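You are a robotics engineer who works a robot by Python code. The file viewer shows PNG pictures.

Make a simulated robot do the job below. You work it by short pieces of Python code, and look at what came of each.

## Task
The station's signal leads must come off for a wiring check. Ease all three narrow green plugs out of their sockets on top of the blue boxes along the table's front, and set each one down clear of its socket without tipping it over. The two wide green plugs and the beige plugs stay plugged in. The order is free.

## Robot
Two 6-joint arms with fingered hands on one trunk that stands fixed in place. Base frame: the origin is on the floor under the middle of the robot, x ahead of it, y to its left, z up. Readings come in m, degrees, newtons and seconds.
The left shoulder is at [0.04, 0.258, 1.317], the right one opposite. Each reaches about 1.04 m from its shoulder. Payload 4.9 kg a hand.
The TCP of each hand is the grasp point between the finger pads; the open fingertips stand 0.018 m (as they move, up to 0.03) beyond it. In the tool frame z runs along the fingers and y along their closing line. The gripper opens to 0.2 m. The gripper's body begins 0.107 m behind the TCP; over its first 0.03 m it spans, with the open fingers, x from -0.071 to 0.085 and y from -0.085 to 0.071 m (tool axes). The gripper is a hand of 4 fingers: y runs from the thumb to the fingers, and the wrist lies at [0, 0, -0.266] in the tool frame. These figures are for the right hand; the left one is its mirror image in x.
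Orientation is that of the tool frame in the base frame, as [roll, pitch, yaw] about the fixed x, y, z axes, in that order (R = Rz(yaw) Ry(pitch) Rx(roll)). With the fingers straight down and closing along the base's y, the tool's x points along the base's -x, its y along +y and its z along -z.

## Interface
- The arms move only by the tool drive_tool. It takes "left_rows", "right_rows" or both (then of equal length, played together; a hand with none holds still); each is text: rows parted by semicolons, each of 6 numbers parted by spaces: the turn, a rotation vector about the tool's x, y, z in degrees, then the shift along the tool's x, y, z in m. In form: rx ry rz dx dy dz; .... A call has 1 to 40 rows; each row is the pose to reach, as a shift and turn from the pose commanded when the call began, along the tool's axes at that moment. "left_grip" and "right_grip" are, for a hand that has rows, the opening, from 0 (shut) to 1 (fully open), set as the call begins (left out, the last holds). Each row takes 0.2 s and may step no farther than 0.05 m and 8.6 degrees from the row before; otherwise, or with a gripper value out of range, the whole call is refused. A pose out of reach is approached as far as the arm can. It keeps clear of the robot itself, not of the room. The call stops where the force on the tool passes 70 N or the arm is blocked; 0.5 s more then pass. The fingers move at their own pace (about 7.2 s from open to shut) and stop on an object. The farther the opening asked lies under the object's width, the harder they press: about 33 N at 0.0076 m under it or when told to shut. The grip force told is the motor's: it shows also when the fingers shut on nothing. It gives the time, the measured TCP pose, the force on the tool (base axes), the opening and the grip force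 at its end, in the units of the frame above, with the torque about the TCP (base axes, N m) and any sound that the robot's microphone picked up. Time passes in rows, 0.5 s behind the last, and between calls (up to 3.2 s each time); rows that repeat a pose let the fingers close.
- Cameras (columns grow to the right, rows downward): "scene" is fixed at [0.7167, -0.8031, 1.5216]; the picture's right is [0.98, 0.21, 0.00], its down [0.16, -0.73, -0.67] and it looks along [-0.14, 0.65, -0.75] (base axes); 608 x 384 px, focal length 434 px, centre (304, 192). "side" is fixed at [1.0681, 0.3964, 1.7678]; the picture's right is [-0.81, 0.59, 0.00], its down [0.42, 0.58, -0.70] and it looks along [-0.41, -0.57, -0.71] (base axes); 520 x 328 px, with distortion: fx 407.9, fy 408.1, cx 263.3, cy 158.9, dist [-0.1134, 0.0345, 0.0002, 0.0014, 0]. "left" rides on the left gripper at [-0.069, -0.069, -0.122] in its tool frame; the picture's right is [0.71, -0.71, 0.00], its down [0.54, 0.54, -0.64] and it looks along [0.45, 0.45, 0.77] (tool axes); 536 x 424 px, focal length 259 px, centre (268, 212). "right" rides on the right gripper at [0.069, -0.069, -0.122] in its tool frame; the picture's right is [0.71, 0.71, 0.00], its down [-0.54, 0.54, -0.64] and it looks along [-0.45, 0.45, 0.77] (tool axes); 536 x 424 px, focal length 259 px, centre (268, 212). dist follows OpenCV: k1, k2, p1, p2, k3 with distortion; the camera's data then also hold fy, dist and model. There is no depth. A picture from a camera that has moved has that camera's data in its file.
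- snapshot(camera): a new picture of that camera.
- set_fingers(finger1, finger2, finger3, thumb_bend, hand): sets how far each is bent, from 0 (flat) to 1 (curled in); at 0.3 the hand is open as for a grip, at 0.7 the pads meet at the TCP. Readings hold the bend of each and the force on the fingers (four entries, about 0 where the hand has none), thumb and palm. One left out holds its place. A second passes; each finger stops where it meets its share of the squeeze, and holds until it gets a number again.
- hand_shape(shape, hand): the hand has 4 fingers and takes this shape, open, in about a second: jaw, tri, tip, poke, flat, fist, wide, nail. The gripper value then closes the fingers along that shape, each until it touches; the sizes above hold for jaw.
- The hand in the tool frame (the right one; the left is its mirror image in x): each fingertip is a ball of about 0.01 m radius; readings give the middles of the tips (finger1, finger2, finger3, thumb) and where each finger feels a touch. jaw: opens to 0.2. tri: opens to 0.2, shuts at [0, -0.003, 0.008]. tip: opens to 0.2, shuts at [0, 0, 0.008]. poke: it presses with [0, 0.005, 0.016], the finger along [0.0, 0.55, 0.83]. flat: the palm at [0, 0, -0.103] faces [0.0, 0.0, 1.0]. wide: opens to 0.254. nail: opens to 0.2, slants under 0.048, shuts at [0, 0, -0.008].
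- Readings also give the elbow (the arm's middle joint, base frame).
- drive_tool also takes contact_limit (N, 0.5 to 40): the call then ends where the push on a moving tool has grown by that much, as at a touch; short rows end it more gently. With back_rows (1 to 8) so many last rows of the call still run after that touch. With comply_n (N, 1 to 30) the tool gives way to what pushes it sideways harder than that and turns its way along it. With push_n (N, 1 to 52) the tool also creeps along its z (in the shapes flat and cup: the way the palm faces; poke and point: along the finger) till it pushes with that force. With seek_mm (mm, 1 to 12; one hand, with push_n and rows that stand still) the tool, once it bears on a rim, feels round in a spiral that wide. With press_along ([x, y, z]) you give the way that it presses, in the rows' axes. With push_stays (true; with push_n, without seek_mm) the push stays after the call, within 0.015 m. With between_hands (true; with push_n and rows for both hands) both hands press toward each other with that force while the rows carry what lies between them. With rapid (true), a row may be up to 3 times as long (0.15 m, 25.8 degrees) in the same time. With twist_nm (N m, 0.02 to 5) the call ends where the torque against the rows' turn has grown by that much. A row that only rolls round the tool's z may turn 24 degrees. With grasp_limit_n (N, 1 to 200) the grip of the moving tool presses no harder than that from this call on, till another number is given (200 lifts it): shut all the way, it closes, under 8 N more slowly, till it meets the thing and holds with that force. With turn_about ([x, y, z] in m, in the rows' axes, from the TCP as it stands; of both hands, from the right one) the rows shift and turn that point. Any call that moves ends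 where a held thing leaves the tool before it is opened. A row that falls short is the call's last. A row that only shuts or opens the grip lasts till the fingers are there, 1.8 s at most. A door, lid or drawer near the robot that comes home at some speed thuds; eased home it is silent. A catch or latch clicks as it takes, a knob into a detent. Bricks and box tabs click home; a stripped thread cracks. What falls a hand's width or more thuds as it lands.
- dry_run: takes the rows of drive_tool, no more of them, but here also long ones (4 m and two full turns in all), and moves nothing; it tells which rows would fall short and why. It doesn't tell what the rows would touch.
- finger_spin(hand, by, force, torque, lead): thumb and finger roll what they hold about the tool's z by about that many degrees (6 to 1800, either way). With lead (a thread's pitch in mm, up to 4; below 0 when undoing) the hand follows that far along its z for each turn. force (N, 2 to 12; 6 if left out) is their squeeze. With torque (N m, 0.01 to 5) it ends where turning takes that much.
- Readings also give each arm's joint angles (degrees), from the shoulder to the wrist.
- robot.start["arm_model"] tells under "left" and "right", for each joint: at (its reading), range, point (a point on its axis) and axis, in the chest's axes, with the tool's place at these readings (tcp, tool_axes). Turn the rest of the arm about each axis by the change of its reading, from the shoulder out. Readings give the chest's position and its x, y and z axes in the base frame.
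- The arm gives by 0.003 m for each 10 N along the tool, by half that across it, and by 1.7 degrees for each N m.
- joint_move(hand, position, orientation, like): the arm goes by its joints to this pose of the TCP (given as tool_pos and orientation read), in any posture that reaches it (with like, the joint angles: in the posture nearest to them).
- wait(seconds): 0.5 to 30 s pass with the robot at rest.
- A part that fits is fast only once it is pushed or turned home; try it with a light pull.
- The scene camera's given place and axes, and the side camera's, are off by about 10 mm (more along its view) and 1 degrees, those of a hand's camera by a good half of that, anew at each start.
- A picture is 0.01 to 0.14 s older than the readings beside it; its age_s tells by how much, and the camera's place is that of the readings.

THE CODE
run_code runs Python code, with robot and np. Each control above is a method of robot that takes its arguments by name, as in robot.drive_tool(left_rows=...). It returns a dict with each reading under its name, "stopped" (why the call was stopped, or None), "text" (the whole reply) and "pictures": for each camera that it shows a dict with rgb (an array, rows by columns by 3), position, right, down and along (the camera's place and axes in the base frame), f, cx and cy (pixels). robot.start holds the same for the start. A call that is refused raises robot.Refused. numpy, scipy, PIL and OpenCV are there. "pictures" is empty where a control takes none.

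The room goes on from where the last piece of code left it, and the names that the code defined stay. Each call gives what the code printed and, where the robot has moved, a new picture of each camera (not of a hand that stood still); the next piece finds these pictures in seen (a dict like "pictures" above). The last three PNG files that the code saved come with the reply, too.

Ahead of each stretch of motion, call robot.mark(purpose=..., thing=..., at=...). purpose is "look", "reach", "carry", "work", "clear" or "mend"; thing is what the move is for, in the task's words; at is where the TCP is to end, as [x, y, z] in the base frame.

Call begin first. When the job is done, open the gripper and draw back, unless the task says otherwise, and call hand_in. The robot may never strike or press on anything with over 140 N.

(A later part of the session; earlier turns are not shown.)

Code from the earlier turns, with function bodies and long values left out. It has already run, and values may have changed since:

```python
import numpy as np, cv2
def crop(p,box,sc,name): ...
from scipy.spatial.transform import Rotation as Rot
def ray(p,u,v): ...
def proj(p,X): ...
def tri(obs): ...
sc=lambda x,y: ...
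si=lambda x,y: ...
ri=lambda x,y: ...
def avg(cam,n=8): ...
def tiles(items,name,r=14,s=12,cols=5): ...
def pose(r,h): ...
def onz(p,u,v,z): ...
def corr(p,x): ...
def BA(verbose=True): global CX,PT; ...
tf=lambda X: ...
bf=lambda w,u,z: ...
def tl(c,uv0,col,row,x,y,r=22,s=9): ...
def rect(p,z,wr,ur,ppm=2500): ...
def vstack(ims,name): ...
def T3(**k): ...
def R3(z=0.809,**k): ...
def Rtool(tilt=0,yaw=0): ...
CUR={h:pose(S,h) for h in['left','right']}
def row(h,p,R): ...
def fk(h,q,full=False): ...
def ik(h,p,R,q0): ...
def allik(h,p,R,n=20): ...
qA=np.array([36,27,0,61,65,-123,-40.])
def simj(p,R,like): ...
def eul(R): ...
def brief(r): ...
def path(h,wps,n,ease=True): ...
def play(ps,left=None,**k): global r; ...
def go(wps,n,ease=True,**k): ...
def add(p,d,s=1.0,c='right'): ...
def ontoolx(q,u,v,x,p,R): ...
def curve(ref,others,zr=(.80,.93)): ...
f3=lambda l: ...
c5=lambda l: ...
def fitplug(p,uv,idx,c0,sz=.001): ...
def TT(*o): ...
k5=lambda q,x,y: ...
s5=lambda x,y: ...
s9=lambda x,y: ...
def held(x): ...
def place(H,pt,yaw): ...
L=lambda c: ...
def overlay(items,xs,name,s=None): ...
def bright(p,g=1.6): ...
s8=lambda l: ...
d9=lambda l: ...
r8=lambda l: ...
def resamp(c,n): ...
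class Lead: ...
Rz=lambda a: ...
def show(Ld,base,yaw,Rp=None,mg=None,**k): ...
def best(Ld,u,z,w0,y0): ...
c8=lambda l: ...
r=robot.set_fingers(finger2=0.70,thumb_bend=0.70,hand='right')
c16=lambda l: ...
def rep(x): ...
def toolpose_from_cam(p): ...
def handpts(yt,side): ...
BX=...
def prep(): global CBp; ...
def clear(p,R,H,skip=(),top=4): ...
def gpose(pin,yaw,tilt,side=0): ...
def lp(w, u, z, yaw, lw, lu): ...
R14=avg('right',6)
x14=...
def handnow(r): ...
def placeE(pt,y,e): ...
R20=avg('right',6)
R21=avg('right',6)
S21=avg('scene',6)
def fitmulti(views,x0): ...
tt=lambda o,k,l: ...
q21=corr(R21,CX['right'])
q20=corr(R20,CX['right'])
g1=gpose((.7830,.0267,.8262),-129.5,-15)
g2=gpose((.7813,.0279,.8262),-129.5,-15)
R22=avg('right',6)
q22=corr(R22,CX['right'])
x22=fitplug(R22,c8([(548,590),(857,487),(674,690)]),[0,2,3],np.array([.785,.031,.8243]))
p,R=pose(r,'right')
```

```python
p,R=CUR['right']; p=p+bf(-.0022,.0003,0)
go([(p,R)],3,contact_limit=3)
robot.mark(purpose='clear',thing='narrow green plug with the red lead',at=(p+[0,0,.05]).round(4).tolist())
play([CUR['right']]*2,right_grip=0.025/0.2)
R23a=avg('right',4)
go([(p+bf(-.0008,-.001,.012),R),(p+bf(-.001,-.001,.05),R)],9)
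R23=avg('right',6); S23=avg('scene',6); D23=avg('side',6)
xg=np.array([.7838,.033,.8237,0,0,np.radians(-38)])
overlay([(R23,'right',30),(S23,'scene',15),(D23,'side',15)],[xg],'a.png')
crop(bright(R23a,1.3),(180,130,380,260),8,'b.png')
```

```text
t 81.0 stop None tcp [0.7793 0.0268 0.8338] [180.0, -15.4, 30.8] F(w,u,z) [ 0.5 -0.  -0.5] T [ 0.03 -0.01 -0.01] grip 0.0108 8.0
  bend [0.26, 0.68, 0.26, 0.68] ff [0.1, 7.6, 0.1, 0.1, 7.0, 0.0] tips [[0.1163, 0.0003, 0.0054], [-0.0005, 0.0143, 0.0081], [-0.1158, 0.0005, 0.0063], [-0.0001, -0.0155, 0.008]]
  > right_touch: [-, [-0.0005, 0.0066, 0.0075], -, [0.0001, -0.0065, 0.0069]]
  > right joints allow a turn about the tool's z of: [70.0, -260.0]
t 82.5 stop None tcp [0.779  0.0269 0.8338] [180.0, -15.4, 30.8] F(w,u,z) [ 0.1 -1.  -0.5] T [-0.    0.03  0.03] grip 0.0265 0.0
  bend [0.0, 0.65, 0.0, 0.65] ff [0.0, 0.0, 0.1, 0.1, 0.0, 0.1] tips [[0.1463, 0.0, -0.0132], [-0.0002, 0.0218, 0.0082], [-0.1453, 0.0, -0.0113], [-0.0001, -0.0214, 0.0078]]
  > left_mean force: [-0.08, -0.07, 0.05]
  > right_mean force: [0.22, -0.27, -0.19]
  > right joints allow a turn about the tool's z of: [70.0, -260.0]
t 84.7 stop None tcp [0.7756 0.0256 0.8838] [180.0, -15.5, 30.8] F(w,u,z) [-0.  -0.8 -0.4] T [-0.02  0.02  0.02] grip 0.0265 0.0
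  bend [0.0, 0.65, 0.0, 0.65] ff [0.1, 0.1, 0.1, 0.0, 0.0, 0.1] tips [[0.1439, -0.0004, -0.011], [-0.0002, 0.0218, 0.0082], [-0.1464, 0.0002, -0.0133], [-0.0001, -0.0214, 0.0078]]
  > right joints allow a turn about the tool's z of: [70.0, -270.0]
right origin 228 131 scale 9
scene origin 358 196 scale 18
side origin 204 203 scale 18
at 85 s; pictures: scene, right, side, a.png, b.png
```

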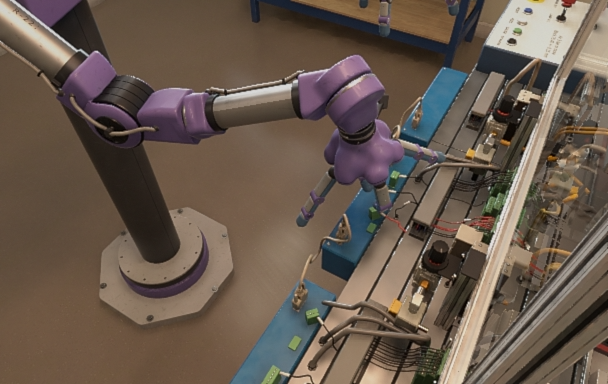

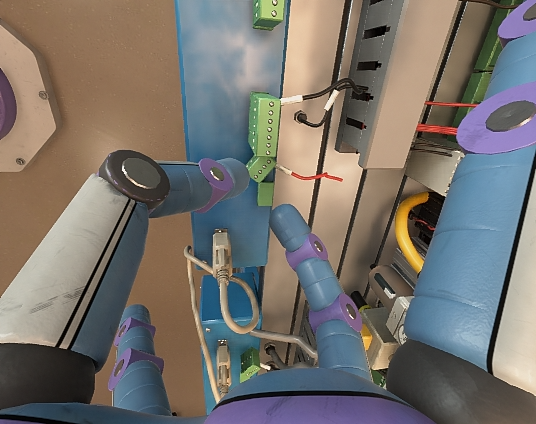

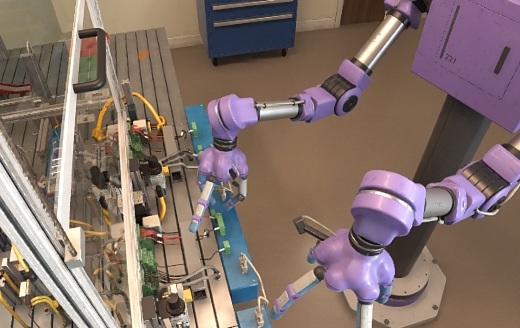

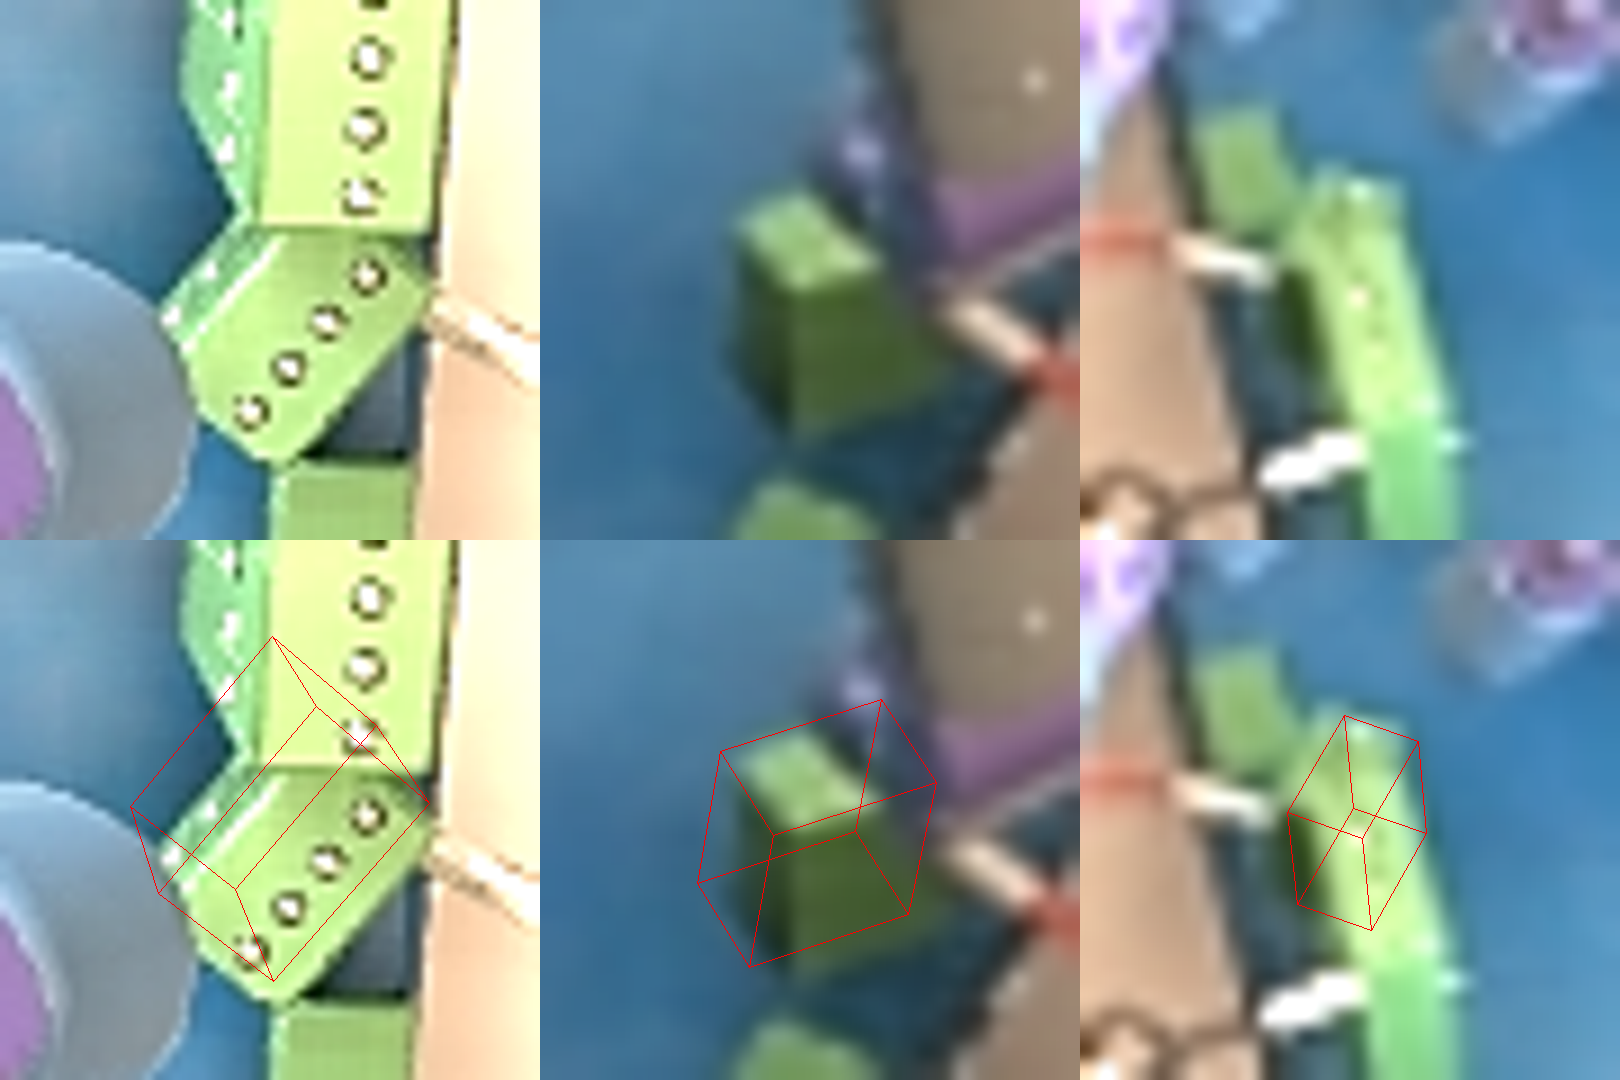

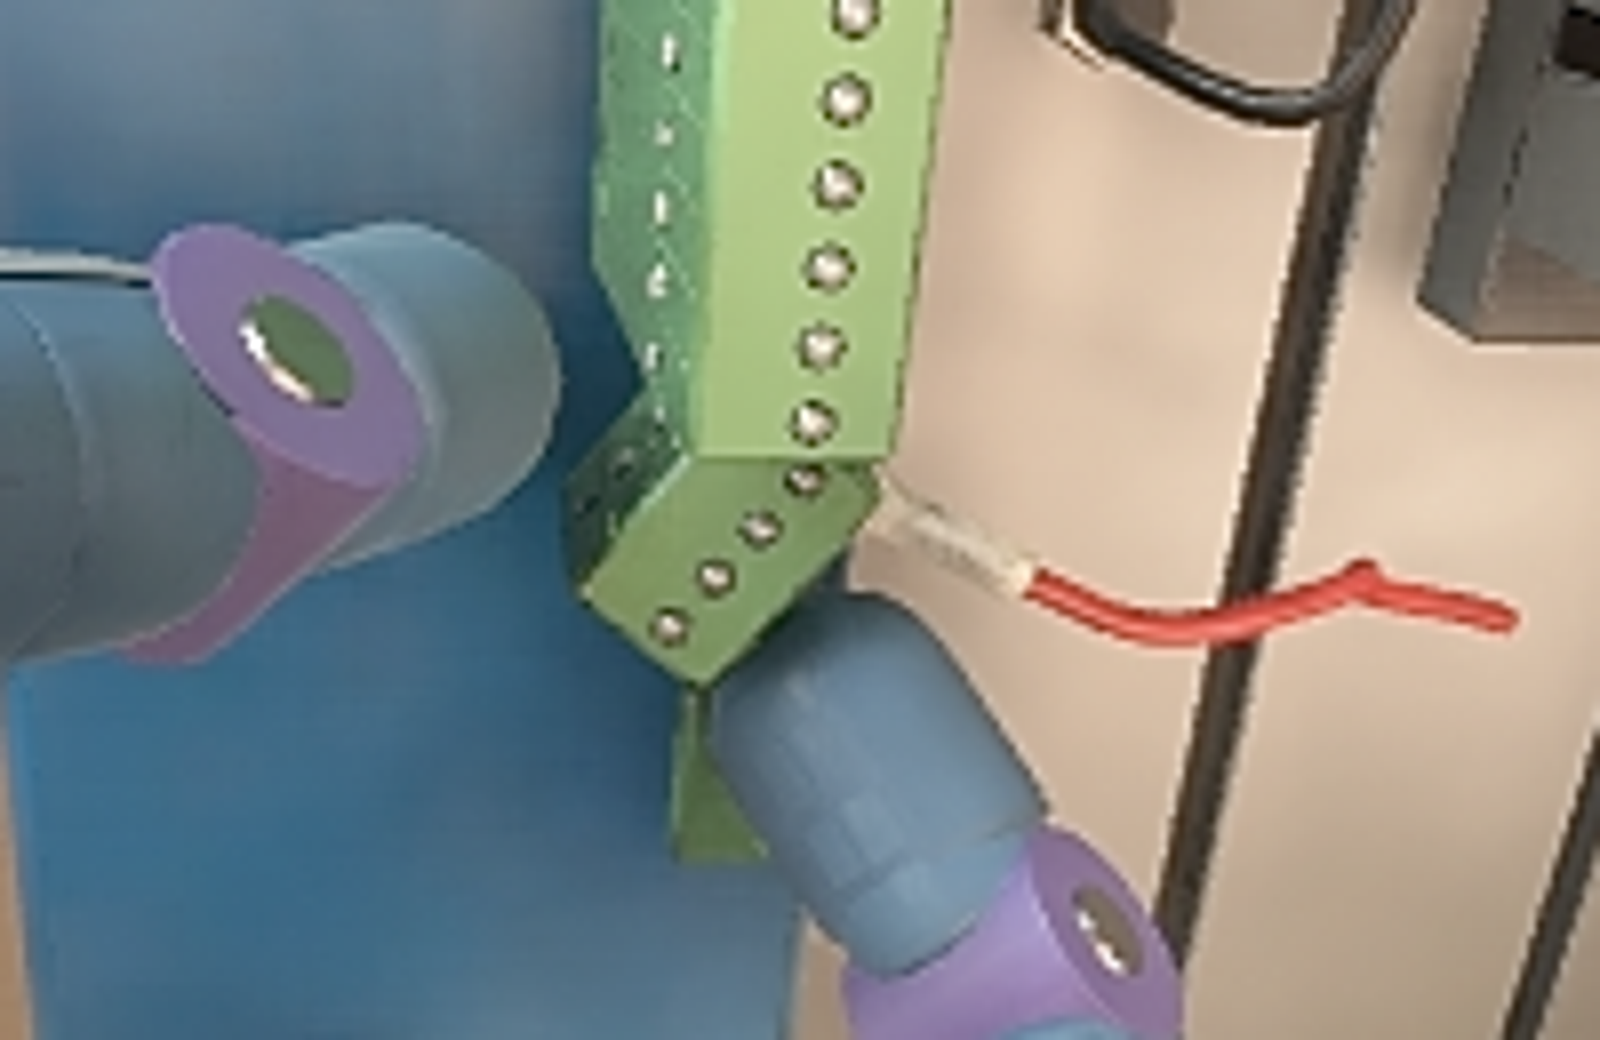

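```python
xB3=fitmulti([(R23,'right',tt((228,131),9,[(437,288),(277,466),(158,316)]),[2,3,4],.4),(S23,'scene',tt((358,196),18,[(193,220),(256,294),(255,445),(412,385),(182,362)]),[0,3,7,6,4],.5),(R23a,'right',c8([(575,594),(881,492),(699,691),(560,494)]),[0,2,3,4],.5)],xg)
q23=corr(R23,CX['right'])
print('W2 corner R23',tf(onz(q23,*tt((228,131),9,[(430,235)])[0],.8528)),'R23a',tf(onz(corr(R23a,CX['right']),*c8([(895,461)])[0],.8528)))
crop(R23,(235,0,400,135),8,'a.png')
BX['B']=(.773,.799,.018,.044,.8,.836)
Hu=handpts(.0235,[0]); Hg=handpts(.018,[0,.13,.26])
for t in (13,15,17):
    for s in (2,4,6):
        g=gpose((.786,.1337,.8335),0,t,s); print('C pick',t,s,clear(*g,Hu,('C','lC'),3),clear(*g,Hg,('C','lC'),3),ik('right',*g,qA)[0][3].round())
for (w,u,y) in [(.783,.168,-33),(.784,.174,-39)]:
  for t in (13,18):
    for s in (-4,0,4):
        g=gpose((w,u,.827),y,t,s); q,e,m=ik('right',*g,qA); print('C place',u,t,s,clear(*g,Hu,('C','lC'),2),clear(*g,Hg,('C','lC'),3),q[3].round(),round(e,4))
```

```text
[0.7861 0.0311 0.825 ] [-0.6 -0.4  0.7  0.8  0.2 -0.6 -0.9  0.6  0.6 -0.4 -0.2 -0.5 -1.5 -0.1
 -1.3  0.7  0.5  0.9  1.5 -0.5 -1.  -0.4  0.1  0.3  0.9  0.2  0.3 -0.3
 -0.9  0.6  0.5]
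yaw, lean along, lean across [-37.4  -1.1  -8. ] foot [0.7876 0.0297 0.8106]
  tip in plug frame [ 0.0238 -0.0106  0.0478]
  tip in plug frame [-0.0188 -0.0089  0.0543]
W2 corner R23 [0.7907 0.0451 0.8528] R23a [0.791  0.0456 0.8528]
C pick 13 2 [(0.4, 'W2', 'thd'), (2.8, 'cab3', 'f2m'), (3.3, 'bg3', 'f2m')] [(0.5, 'duct2', 'f30.26d'), (3.3, 'W2', 'thm'), (3.8, 'cab3', 'f2m')] 44.0
C pick 13 4 [(1.6, 'cab3', 'f2m'), (1.8, 'W2', 'thd'), (2.7, 'bg3', 'f2m')] [(0.5, 'duct2', 'f30.26d'), (2.3, 'cab3', 'f2m'), (3.2, 'bg3', 'f2m')] 42.0
C pick 13 6 [(0.7, 'cab3', 'f2m'), (2.3, 'bg3', 'f2m'), (3.2, 'W2', 'thd')] [(0.4, 'duct2', 'f30.26d'), (1.2, 'cab3', 'f2m'), (2.4, 'bg3', 'f2m')] 39.0
C pick 15 2 [(0.3, 'W2', 'thd'), (0.9, 'cab3', 'f2m'), (2.2, 'bg3', 'f2m')] [(2.0, 'cab3', 'f2m'), (3.1, 'bg3', 'f2m'), (3.2, 'W2', 'thm')] 47.0
C pick 15 4 [(-0.4, 'cab3', 'f2m'), (1.6, 'bg3', 'f2m'), (1.7, 'W2', 'thd')] [(0.4, 'cab3', 'f2m'), (2.0, 'bg3', 'f2m'), (4.4, 'duct2', 'f30.26d')] 45.0
C pick 15 6 [(-1.3, 'cab3', 'f2m'), (1.1, 'bg3', 'f2m'), (3.1, 'W2', 'thd')] [(-0.8, 'cab3', 'f2m'), (1.2, 'bg3', 'f2m'), (4.3, 'duct2', 'f30.26d')] 43.0
C pick 17 2 [(-1.0, 'cab3', 'f2m'), (0.2, 'W2', 'thd'), (1.1, 'bg3', 'f2m')] [(0.2, 'cab3', 'f2m'), (1.9, 'bg3', 'f2m'), (3.1, 'W2', 'thm')] 50.0
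C pick 17 4 [(-2.4, 'cab3', 'f2m'), (0.5, 'bg3', 'f2m'), (1.6, 'W2', 'thd')] [(-1.4, 'cab3', 'f2m'), (0.8, 'bg3', 'f2m'), (4.6, 'W2', 'thm')] 48.0
C pick 17 6 [(-3.4, 'cab3', 'f2m'), (-0.2, 'bg3', 'f2m'), (3.0, 'W2', 'thd')] [(-2.7, 'cab3', 'f2m'), (-0.1, 'bg3', 'f2m'), (6.2, 'W2', 'thm')] 46.0
C place 0.168 13 -4 [(6.4, 'box2', 'thd'), (19.0, 'duct2', 'f30d')] [(-6.0, 'duct2', 'f30.26d'), (6.7, 'box2', 'thd'), (17.8, 'bg3', 'f2d')] 30.0 0.0
C place 0.168 13 0 [(8.0, 'box2', 'f2d'), (19.1, 'duct2', 'f30d')] [(-6.0, 'duct2', 'f30.26d'), (8.0, 'box2', 'f2d'), (17.8, 'bg3', 'f2d')] 10.0 0.003
C place 0.168 13 4 [(6.4, 'box2', 'f2d'), (19.0, 'duct2', 'f30d')] [(-6.0, 'duct2', 'f30.26d'), (6.7, 'box2', 'f2d'), (17.8, 'bg3', 'f2d')] 10.0 0.0158
C place 0.168 18 -4 [(6.4, 'box2', 'thd'), (20.8, 'bg3', 'f2d')] [(3.7, 'duct2', 'f30.26d'), (6.7, 'box2', 'thd'), (17.8, 'bg3', 'f2d')] 35.0 0.0
C place 0.168 18 0 [(8.0, 'box2', 'f2d'), (20.8, 'bg3', 'f2d')] [(3.7, 'duct2', 'f30.26d'), (8.0, 'box2', 'f2d'), (17.8, 'bg3', 'f2d')] 18.0 0.0
C place 0.168 18 4 [(6.4, 'box2', 'f2d'), (20.8, 'bg3', 'f2d')] [(3.7, 'duct2', 'f30.26d'), (6.7, 'box2', 'f2d'), (17.8, 'bg3', 'f2d')] 10.0 0.0111
C place 0.174 13 -4 [(6.4, 'box2', 'thd'), (16.6, 'bg3', 'thd')] [(-6.0, 'duct2', 'f30.26d'), (6.7, 'box2', 'thd'), (13.3, 'bg3', 'thd')] 20.0 0.0
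C place 0.174 13 0 [(8.0, 'box2', 'f2d'), (16.6, 'bg3', 'thd')] [(-6.0, 'duct2', 'f30.26d'), (8.0, 'box2', 'f2d'), (13.3, 'bg3', 'thd')] 10.0 0.0107
C place 0.174 13 4 [(6.4, 'box2', 'f2d'), (16.6, 'bg3', 'thd')] [(-6.0, 'duct2', 'f30.26d'), (6.7, 'box2', 'f2d'), (13.3, 'bg3', 'thd')] 10.0 0.0239
C place 0.174 18 -4 [(6.4, 'box2', 'thd'), (16.6, 'bg3', 'thd')] [(3.7, 'duct2', 'f30.26d'), (6.7, 'box2', 'thd'), (13.3, 'bg3', 'thd')] 24.0 0.0
C place 0.174 18 0 [(8.0, 'box2', 'f2d'), (16.6, 'bg3', 'thd')] [(3.7, 'duct2', 'f30.26d'), (8.0, 'box2', 'f2d'), (13.3, 'bg3', 'thd')] 10.0 0.0079
C place 0.174 18 4 [(6.4, 'box2', 'f2d'), (16.6, 'bg3', 'thd')] [(3.7, 'duct2', 'f30.26d'), (6.7, 'box2', 'f2d'), (13.3, 'bg3', 'thd')] 10.0 0.0209
at 85 s; pictures: a.png
```

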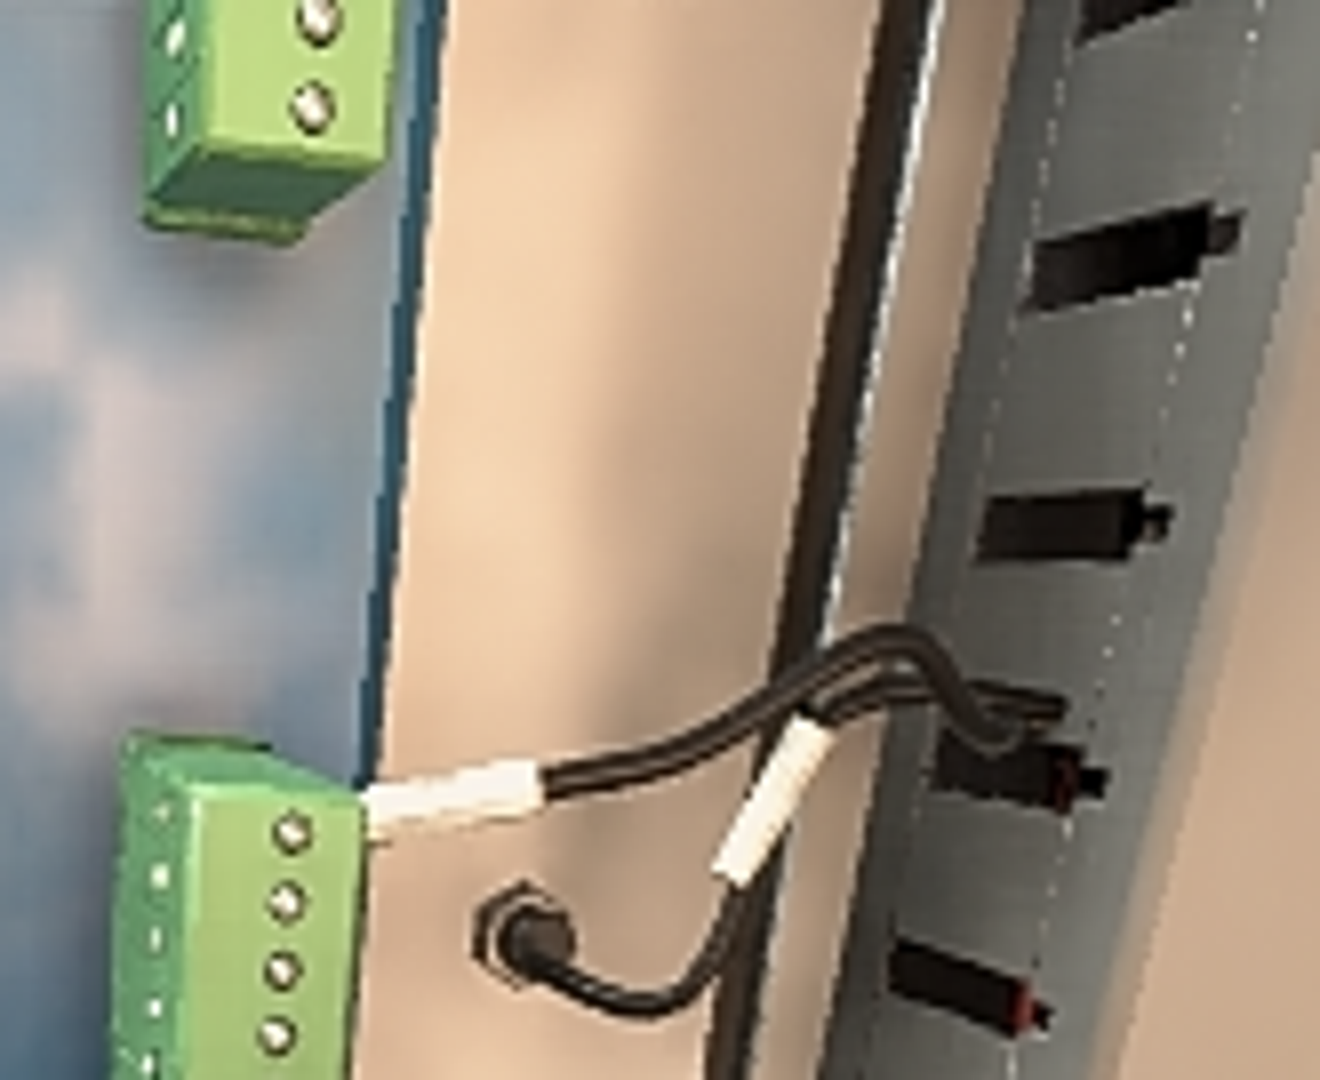

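```python
for n,uv,z in [('C',(195,163),.841),('C',(385,170),.841),('W2',(193,783),.8528),('W2',(365,792),.8528),('Csock',(148,236),.809),('Csock',(295,247),.809),('W2sock',(122,733),.809)]: print(n,tf(onz(q23,*tt((235,0),8,[uv])[0],z)))
pC,RC=gpose((.786,.1337,.8335),-5,15,5)
print(clear(pC,RC,Hu,('C','lC')),clear(pC,RC,Hg,('C','lC')))
CUR['right']=((CUR['right'][0]+pose(r,'right')[0])/2,pose(r,'right')[1])
print(-tf(CUR['right'][1][:,2]),-tf(RC[:,2]))
wps=[lp(.778,.04,.925,-115,8,9),lp(.782,.085,.945,-65,10,2),lp(.784,.125,.925,-18,13,-3),(pC+[0,0,.05],RC)]
PR=path('right',wps,26); q=np.array(r['right_joint angles']); pv=CUR['right']
for x in PR:
    q,e,m=ik('right',*x,q); print(tf(x[0]).round(3),q.round(),round(m),round(np.degrees(Rot.from_matrix(pv[1].T@x[1]).magnitude()),1),clear(*x,Hu,top=2)); pv=x
print(robot.dry_run(right_rows='; '.join(row('right',*x) for x in PR+[(pC,RC),gpose((.784,.17,.827),-35,18,-3)]))['text'])
```

```text
C [0.7769 0.1222 0.841 ]
C [0.791  0.1231 0.841 ]
W2 [0.7771 0.0819 0.8528]
W2 [0.7907 0.082  0.8528]
Csock [0.7778 0.1215 0.809 ]
Csock [0.7907 0.1218 0.809 ]
W2sock [0.777  0.0825 0.809 ]
[(3.2, 'W2', 'thd'), (4.6, 'cab3', 'f2p'), (5.6, 'bg3', 'f2m'), (11.2, 'lW2', 'thd')] [(4.3, 'duct2', 'f30.26d'), (4.8, 'cab3', 'f2m'), (5.3, 'bg3', 'f2m'), (6.5, 'W2', 'thm')]
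[-0.1707 -0.2056  0.9636] [-0.2505  0.1064  0.9623]
[0.776 0.026 0.885] [  37.    1.    0.   72.   49. -118.  100.] 24 0.3 [(21.3, 'W2', 'thd'), (30.6, 'lB', 'f2d')]
[0.776 0.026 0.887] [  38.    1.    0.   72.   49. -119.  100.] 24 0.8 [(23.3, 'W2', 'thd'), (33.1, 'lB', 'f2d')]
[0.776 0.026 0.891] [  38.    1.    0.   72.   49. -120.   99.] 24 1.2 [(26.6, 'W2', 'thd'), (37.3, 'lB', 'f2d')]
[0.777 0.027 0.897] [  39.    1.    0.   72.   50. -121.   98.] 24 1.6 [(31.0, 'W2', 'thd'), (42.7, 'lB', 'f2d')]
[0.777 0.029 0.903] [  39.    1.    0.   71.   50. -122.   97.] 24 2.0 [(36.3, 'W2', 'thd'), (44.9, 'loop', 'f30m')]
[0.777 0.031 0.909] [  40.    0.    0.   71.   50. -124.   96.] 23 2.3 [(42.1, 'W2', 'thd'), (44.8, 'loop', 'f30m')]
[0.777 0.034 0.916] [  41.   -0.    0.   71.   50. -125.   95.] 23 2.6 [(44.0, 'loop', 'f30d'), (48.1, 'W2', 'thd')]
[0.778 0.038 0.922] [  42.   -1.    0.   70.   50. -126.   93.] 22 2.8 [(42.2, 'loop', 'f30d'), (52.4, 'bg2', 'f30d')]
[0.778 0.042 0.927] [  43.   -1.    0.   69.   49. -127.   88.] 22 5.9 [(36.1, 'loop', 'f30d'), (54.0, 'bg2', 'f30d')]
[0.779 0.049 0.933] [  45.   -3.    0.   68.   47. -128.   79.] 20 9.6 [(27.9, 'loop', 'f30d'), (60.7, 'bg2', 'f30d')]
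[0.78  0.058 0.938] [  46.   -4.    0.   66.   45. -128.   70.] 19 9.9 [(29.7, 'loop', 'f30d'), (64.5, 'cab3', 'f10d')]
[0.781 0.068 0.942] [  47.   -6.    0.   65.   42. -128.   60.] 17 10.2 [(45.0, 'loop', 'f30d'), (55.3, 'cab3', 'f10d')]
[0.782 0.079 0.944] [  48.   -7.    0.   63.   39. -127.   49.] 16 10.3 [(53.1, 'cab3', 'f10d'), (68.4, 'loop', 'f30d')]
[0.782 0.088 0.945] [  48.   -9.    0.   62.   35. -126.   39.] 14 10.4 [(57.1, 'cab3', 'f10d'), (58.4, 'reg', 'f30d')]
[0.783 0.098 0.942] [  49.  -10.    0.   60.   32. -124.   28.] 13 10.5 [(55.5, 'reg', 'f30d'), (65.6, 'cab3', 'f10d')]
[0.783 0.108 0.938] [  50.  -11.    0.   57.   29. -122.   18.] 12 10.3 [(65.6, 'W2', 'thd'), (71.9, 'reg', 'f30d')]
[0.784 0.117 0.933] [  51.  -12.    0.   55.   26. -119.    7.] 11 9.9 [(61.7, 'W2', 'thd'), (69.0, 'lW2', 'thd')]
[0.784 0.123 0.927] [  51.  -13.    0.   54.   23. -117.   -3.] 10 9.4 [(58.0, 'W2', 'thd'), (64.8, 'lW2', 'thd')]
[0.784 0.127 0.922] [  51.  -14.    0.   53.   20. -116.   -9.] 9 5.9 [(54.4, 'W2', 'thd'), (59.7, 'cab3', 'f2d')]
[0.784 0.13  0.916] [  51.  -14.    0.   52.   19. -114.  -12.] 9 3.1 [(50.1, 'W2', 'thd'), (53.0, 'cab3', 'f2d')]
[0.784 0.132 0.91 ] [  51.  -14.    0.   51.   17. -113.  -15.] 9 2.7 [(45.6, 'W2', 'thd'), (46.4, 'cab3', 'f2d')]
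[0.784 0.133 0.904] [  51.  -15.    0.   50.   16. -112.  -17.] 8 2.3 [(40.5, 'cab3', 'f2m'), (41.3, 'W2', 'thd')]
[0.784 0.134 0.899] [  51.  -15.    0.   49.   15. -110.  -19.] 8 1.9 [(35.5, 'cab3', 'f2m'), (36.9, 'bg3', 'f2d')]
[0.784 0.134 0.895] [  51.  -15.    0.   48.   14. -110.  -21.] 8 1.4 [(31.7, 'cab3', 'f2m'), (33.7, 'bg3', 'f2d')]
[0.784 0.135 0.892] [  51.  -15.    0.   48.   13. -109.  -22.] 8 0.9 [(29.4, 'cab3', 'f2m'), (31.7, 'bg3', 'f2d')]
[0.784 0.135 0.891] [  51.  -15.    0.   48.   13. -109.  -22.] 8 0.3 [(28.6, 'cab3', 'f2m'), (31.0, 'bg3', 'f2d')]
every row is in reach
right fingertips at the last pose, as now bent (base frame): [[0.714, 0.015, 0.799], [0.814, -0.089, 0.827], [0.87, -0.21, 0.892], [0.778, -0.114, 0.825]]
at 85 s; pictures: scene, side
```

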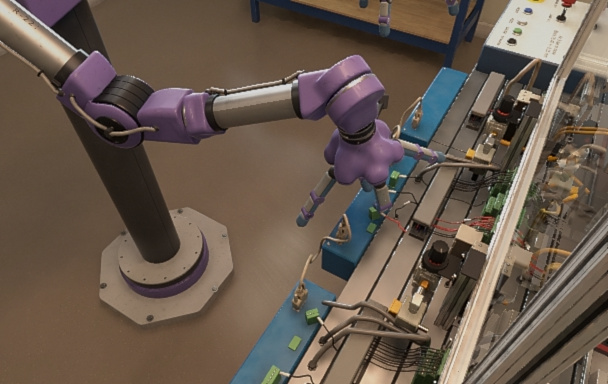

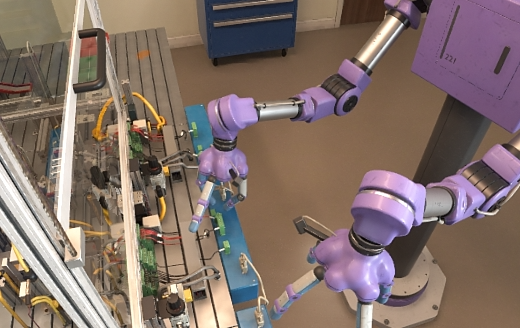

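```python
robot.mark(purpose='reach',thing='left narrow green plug on the middle blue box',at=pC.round(4).tolist())
go(wps,34,right_grip=0.0285/0.2)
R24=avg('right',6); crop(R24,(0,0,536,424),3,'a.png'); S24=avg('scene',6)
xC0=np.array([.786,.1337,.831,0,0,0]); overlay([(R24,'right',30),(avg('side',4),'side',15),(S24,'scene',15)],[xC0],'b.png')
crop(bright(S24,1.3),(355,192,405,242),20,'c.png')
```

```text
t 91.8 stop None tcp [0.7847 0.1355 0.8909] [-174.7, 14.8, 156.7] F(w,u,z) [-0.3  0.9  0.4] T [ 0.01  0.   -0.01] grip 0.03 0.0
  bend [0.0, 0.64, 0.0, 0.64] ff [0.0, 0.0, 0.0, 0.0, 0.0, 0.0] tips [[0.1439, -0.0004, -0.011], [-0.0008, 0.024, 0.0078], [-0.1464, 0.0002, -0.0133], [0.0004, -0.0243, 0.0084]]
  > right joints allow a turn about the tool's z of: [190.0, -150.0]
right origin 248 119 scale 9
side origin 211 231 scale 18
scene origin 379 163 scale 18
at 92 s; pictures: scene, right, side, a.png, b.png, c.png
```

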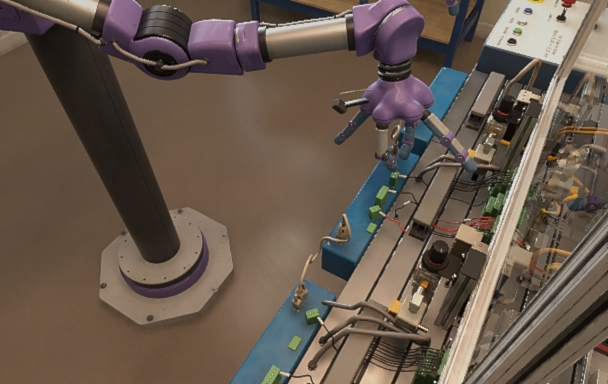

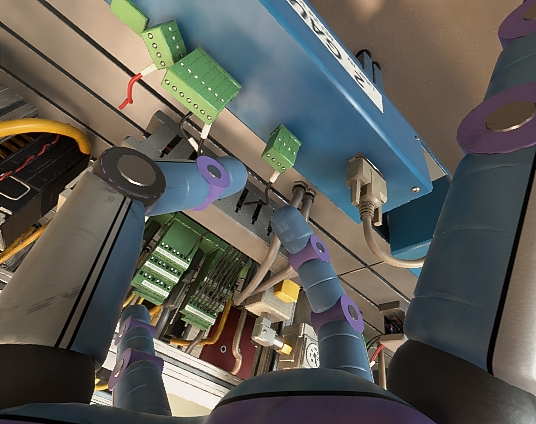

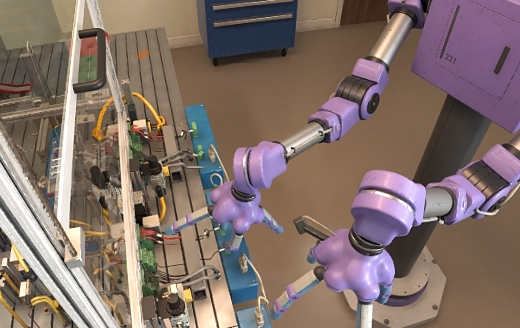

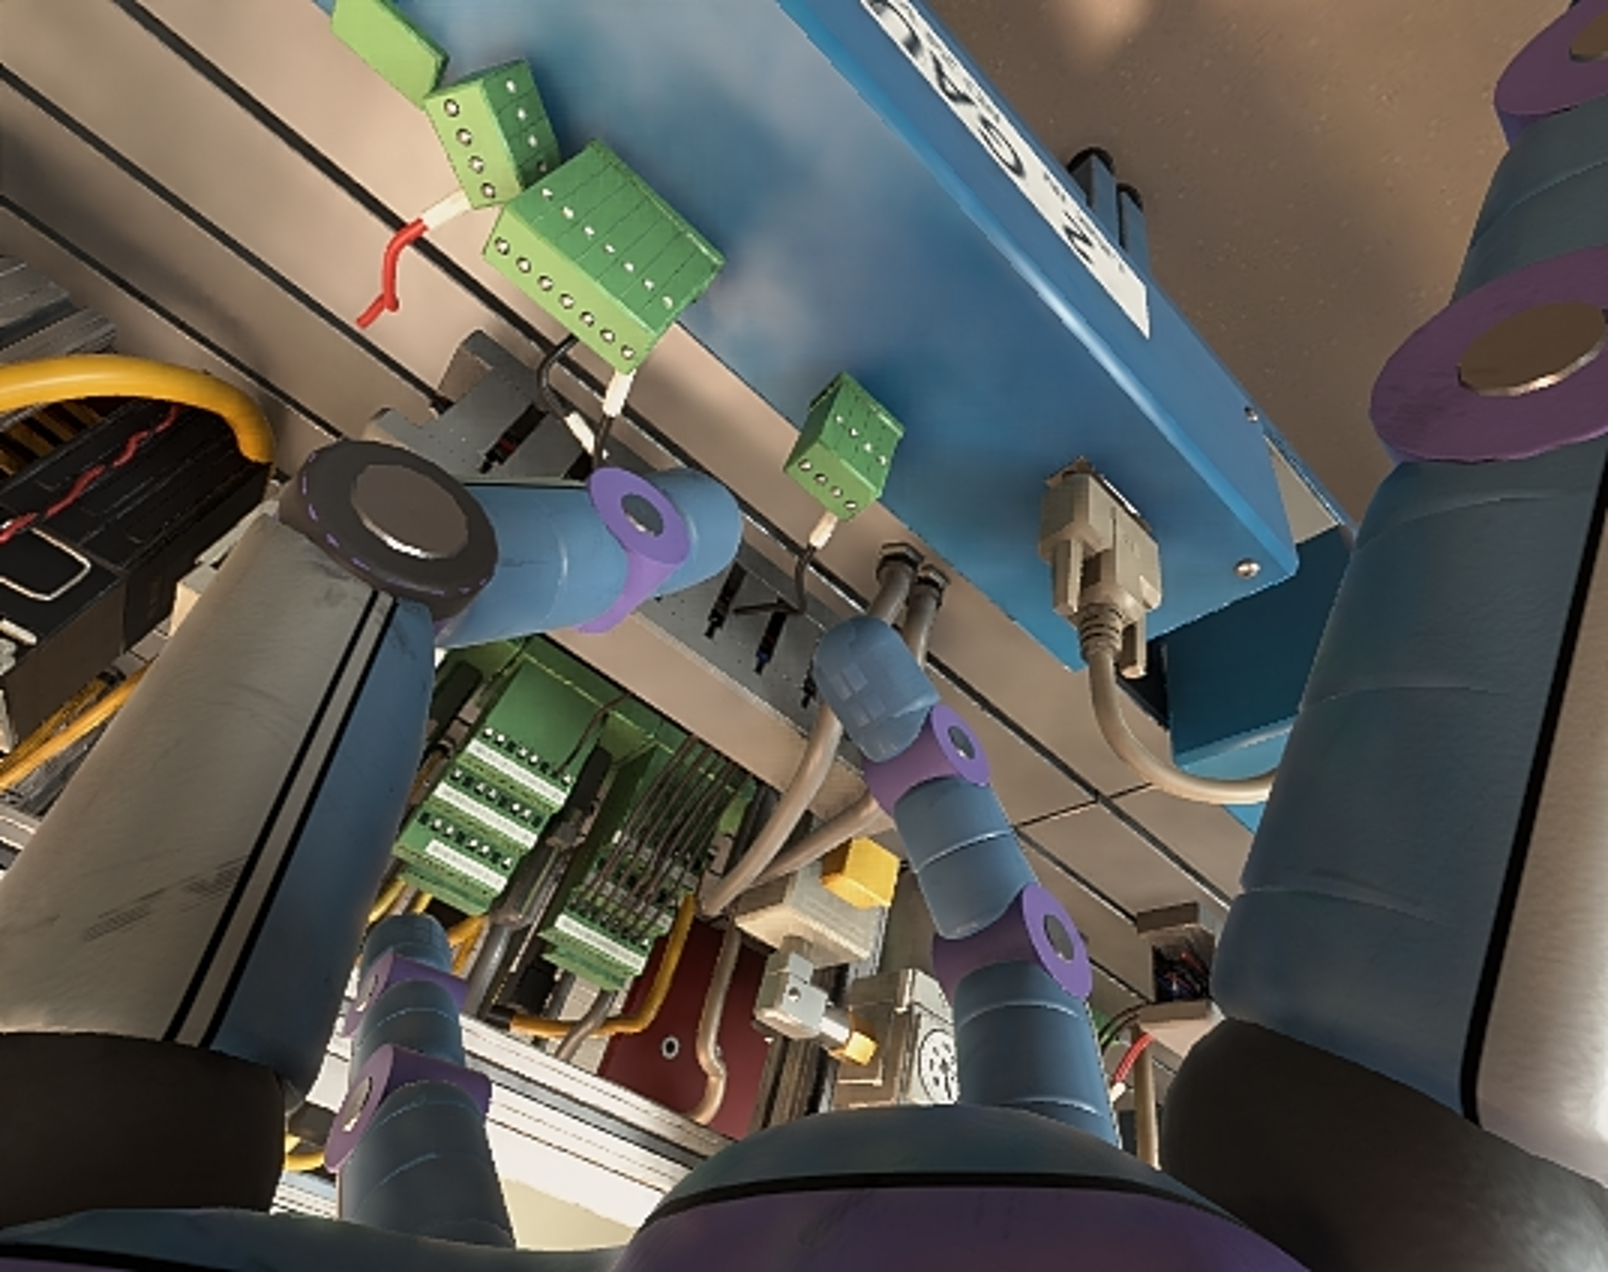

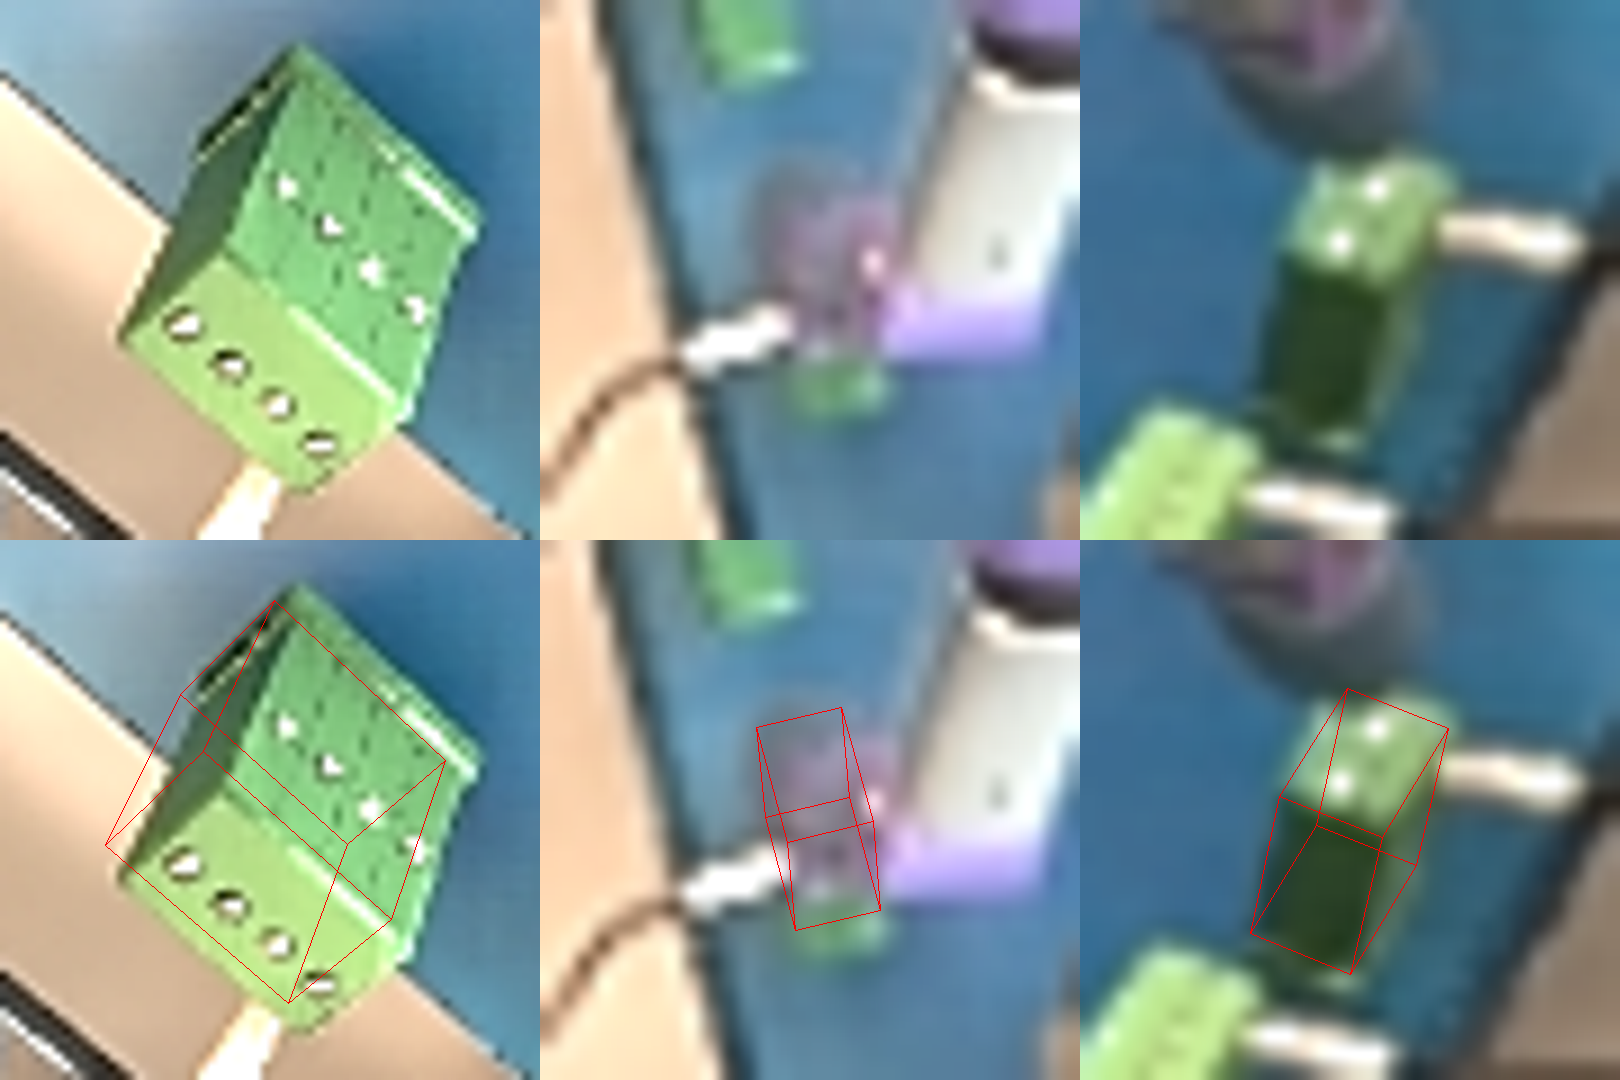

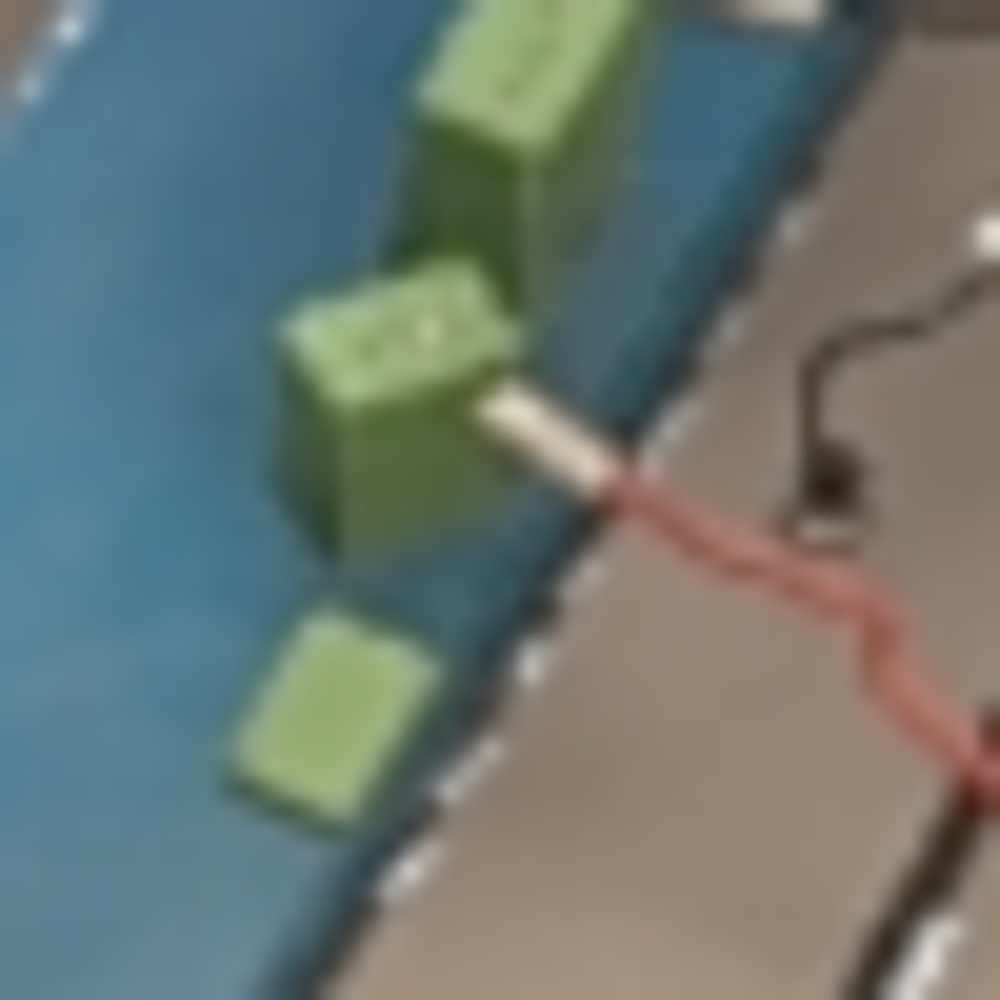

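```python
q24=corr(R24,CX['right']); uvC=(248+265/9,119+374/9)
for z in (.841,.8425,.844): print(z,tf(onz(q24,*uvC,z)))
print('W2 corner',tf(onz(q24,634/3,374/3,.8535)),'s2b',tf(onz(q24,1247/3,569/3,.8105)),tf(PT['s2b']))
CUR['right']=pose(r,'right')
pC,RC=gpose((.7858,.1352,.8340),-4.5,15,5)
go([(pC+[0,0,.018],RC)],7,contact_limit=3)
R25=avg('right',6); crop(bright(R25,1.2),(180,110,330,260),8,'a.png')
```

```text
0.841 [0.7872 0.1367 0.841 ]
0.8425 [0.7862 0.1362 0.8425]
0.844 [0.7851 0.1358 0.844 ]
W2 corner [0.7914 0.085  0.8535] s2b [0.7396 0.2423 0.8105] [0.7389 0.2419 0.8108]
t 93.7 stop None tcp [0.7842 0.1363 0.86  ] [-174.7, 14.7, 157.8] F(w,u,z) [0.1 0.7 0.6] T [-0.03 -0.   -0.02] grip 0.03 0.1
  bend [0.0, 0.64, 0.0, 0.64] ff [0.0, 0.0, 0.0, 0.0, 0.0, 0.1] tips [[0.1439, -0.0004, -0.011], [-0.0008, 0.024, 0.0078], [-0.1464, 0.0002, -0.0133], [0.0004, -0.0243, 0.0084]]
  > right joints allow a turn about the tool's z of: [190.0, -140.0]
at 94 s; pictures: scene, right, side, a.png
```

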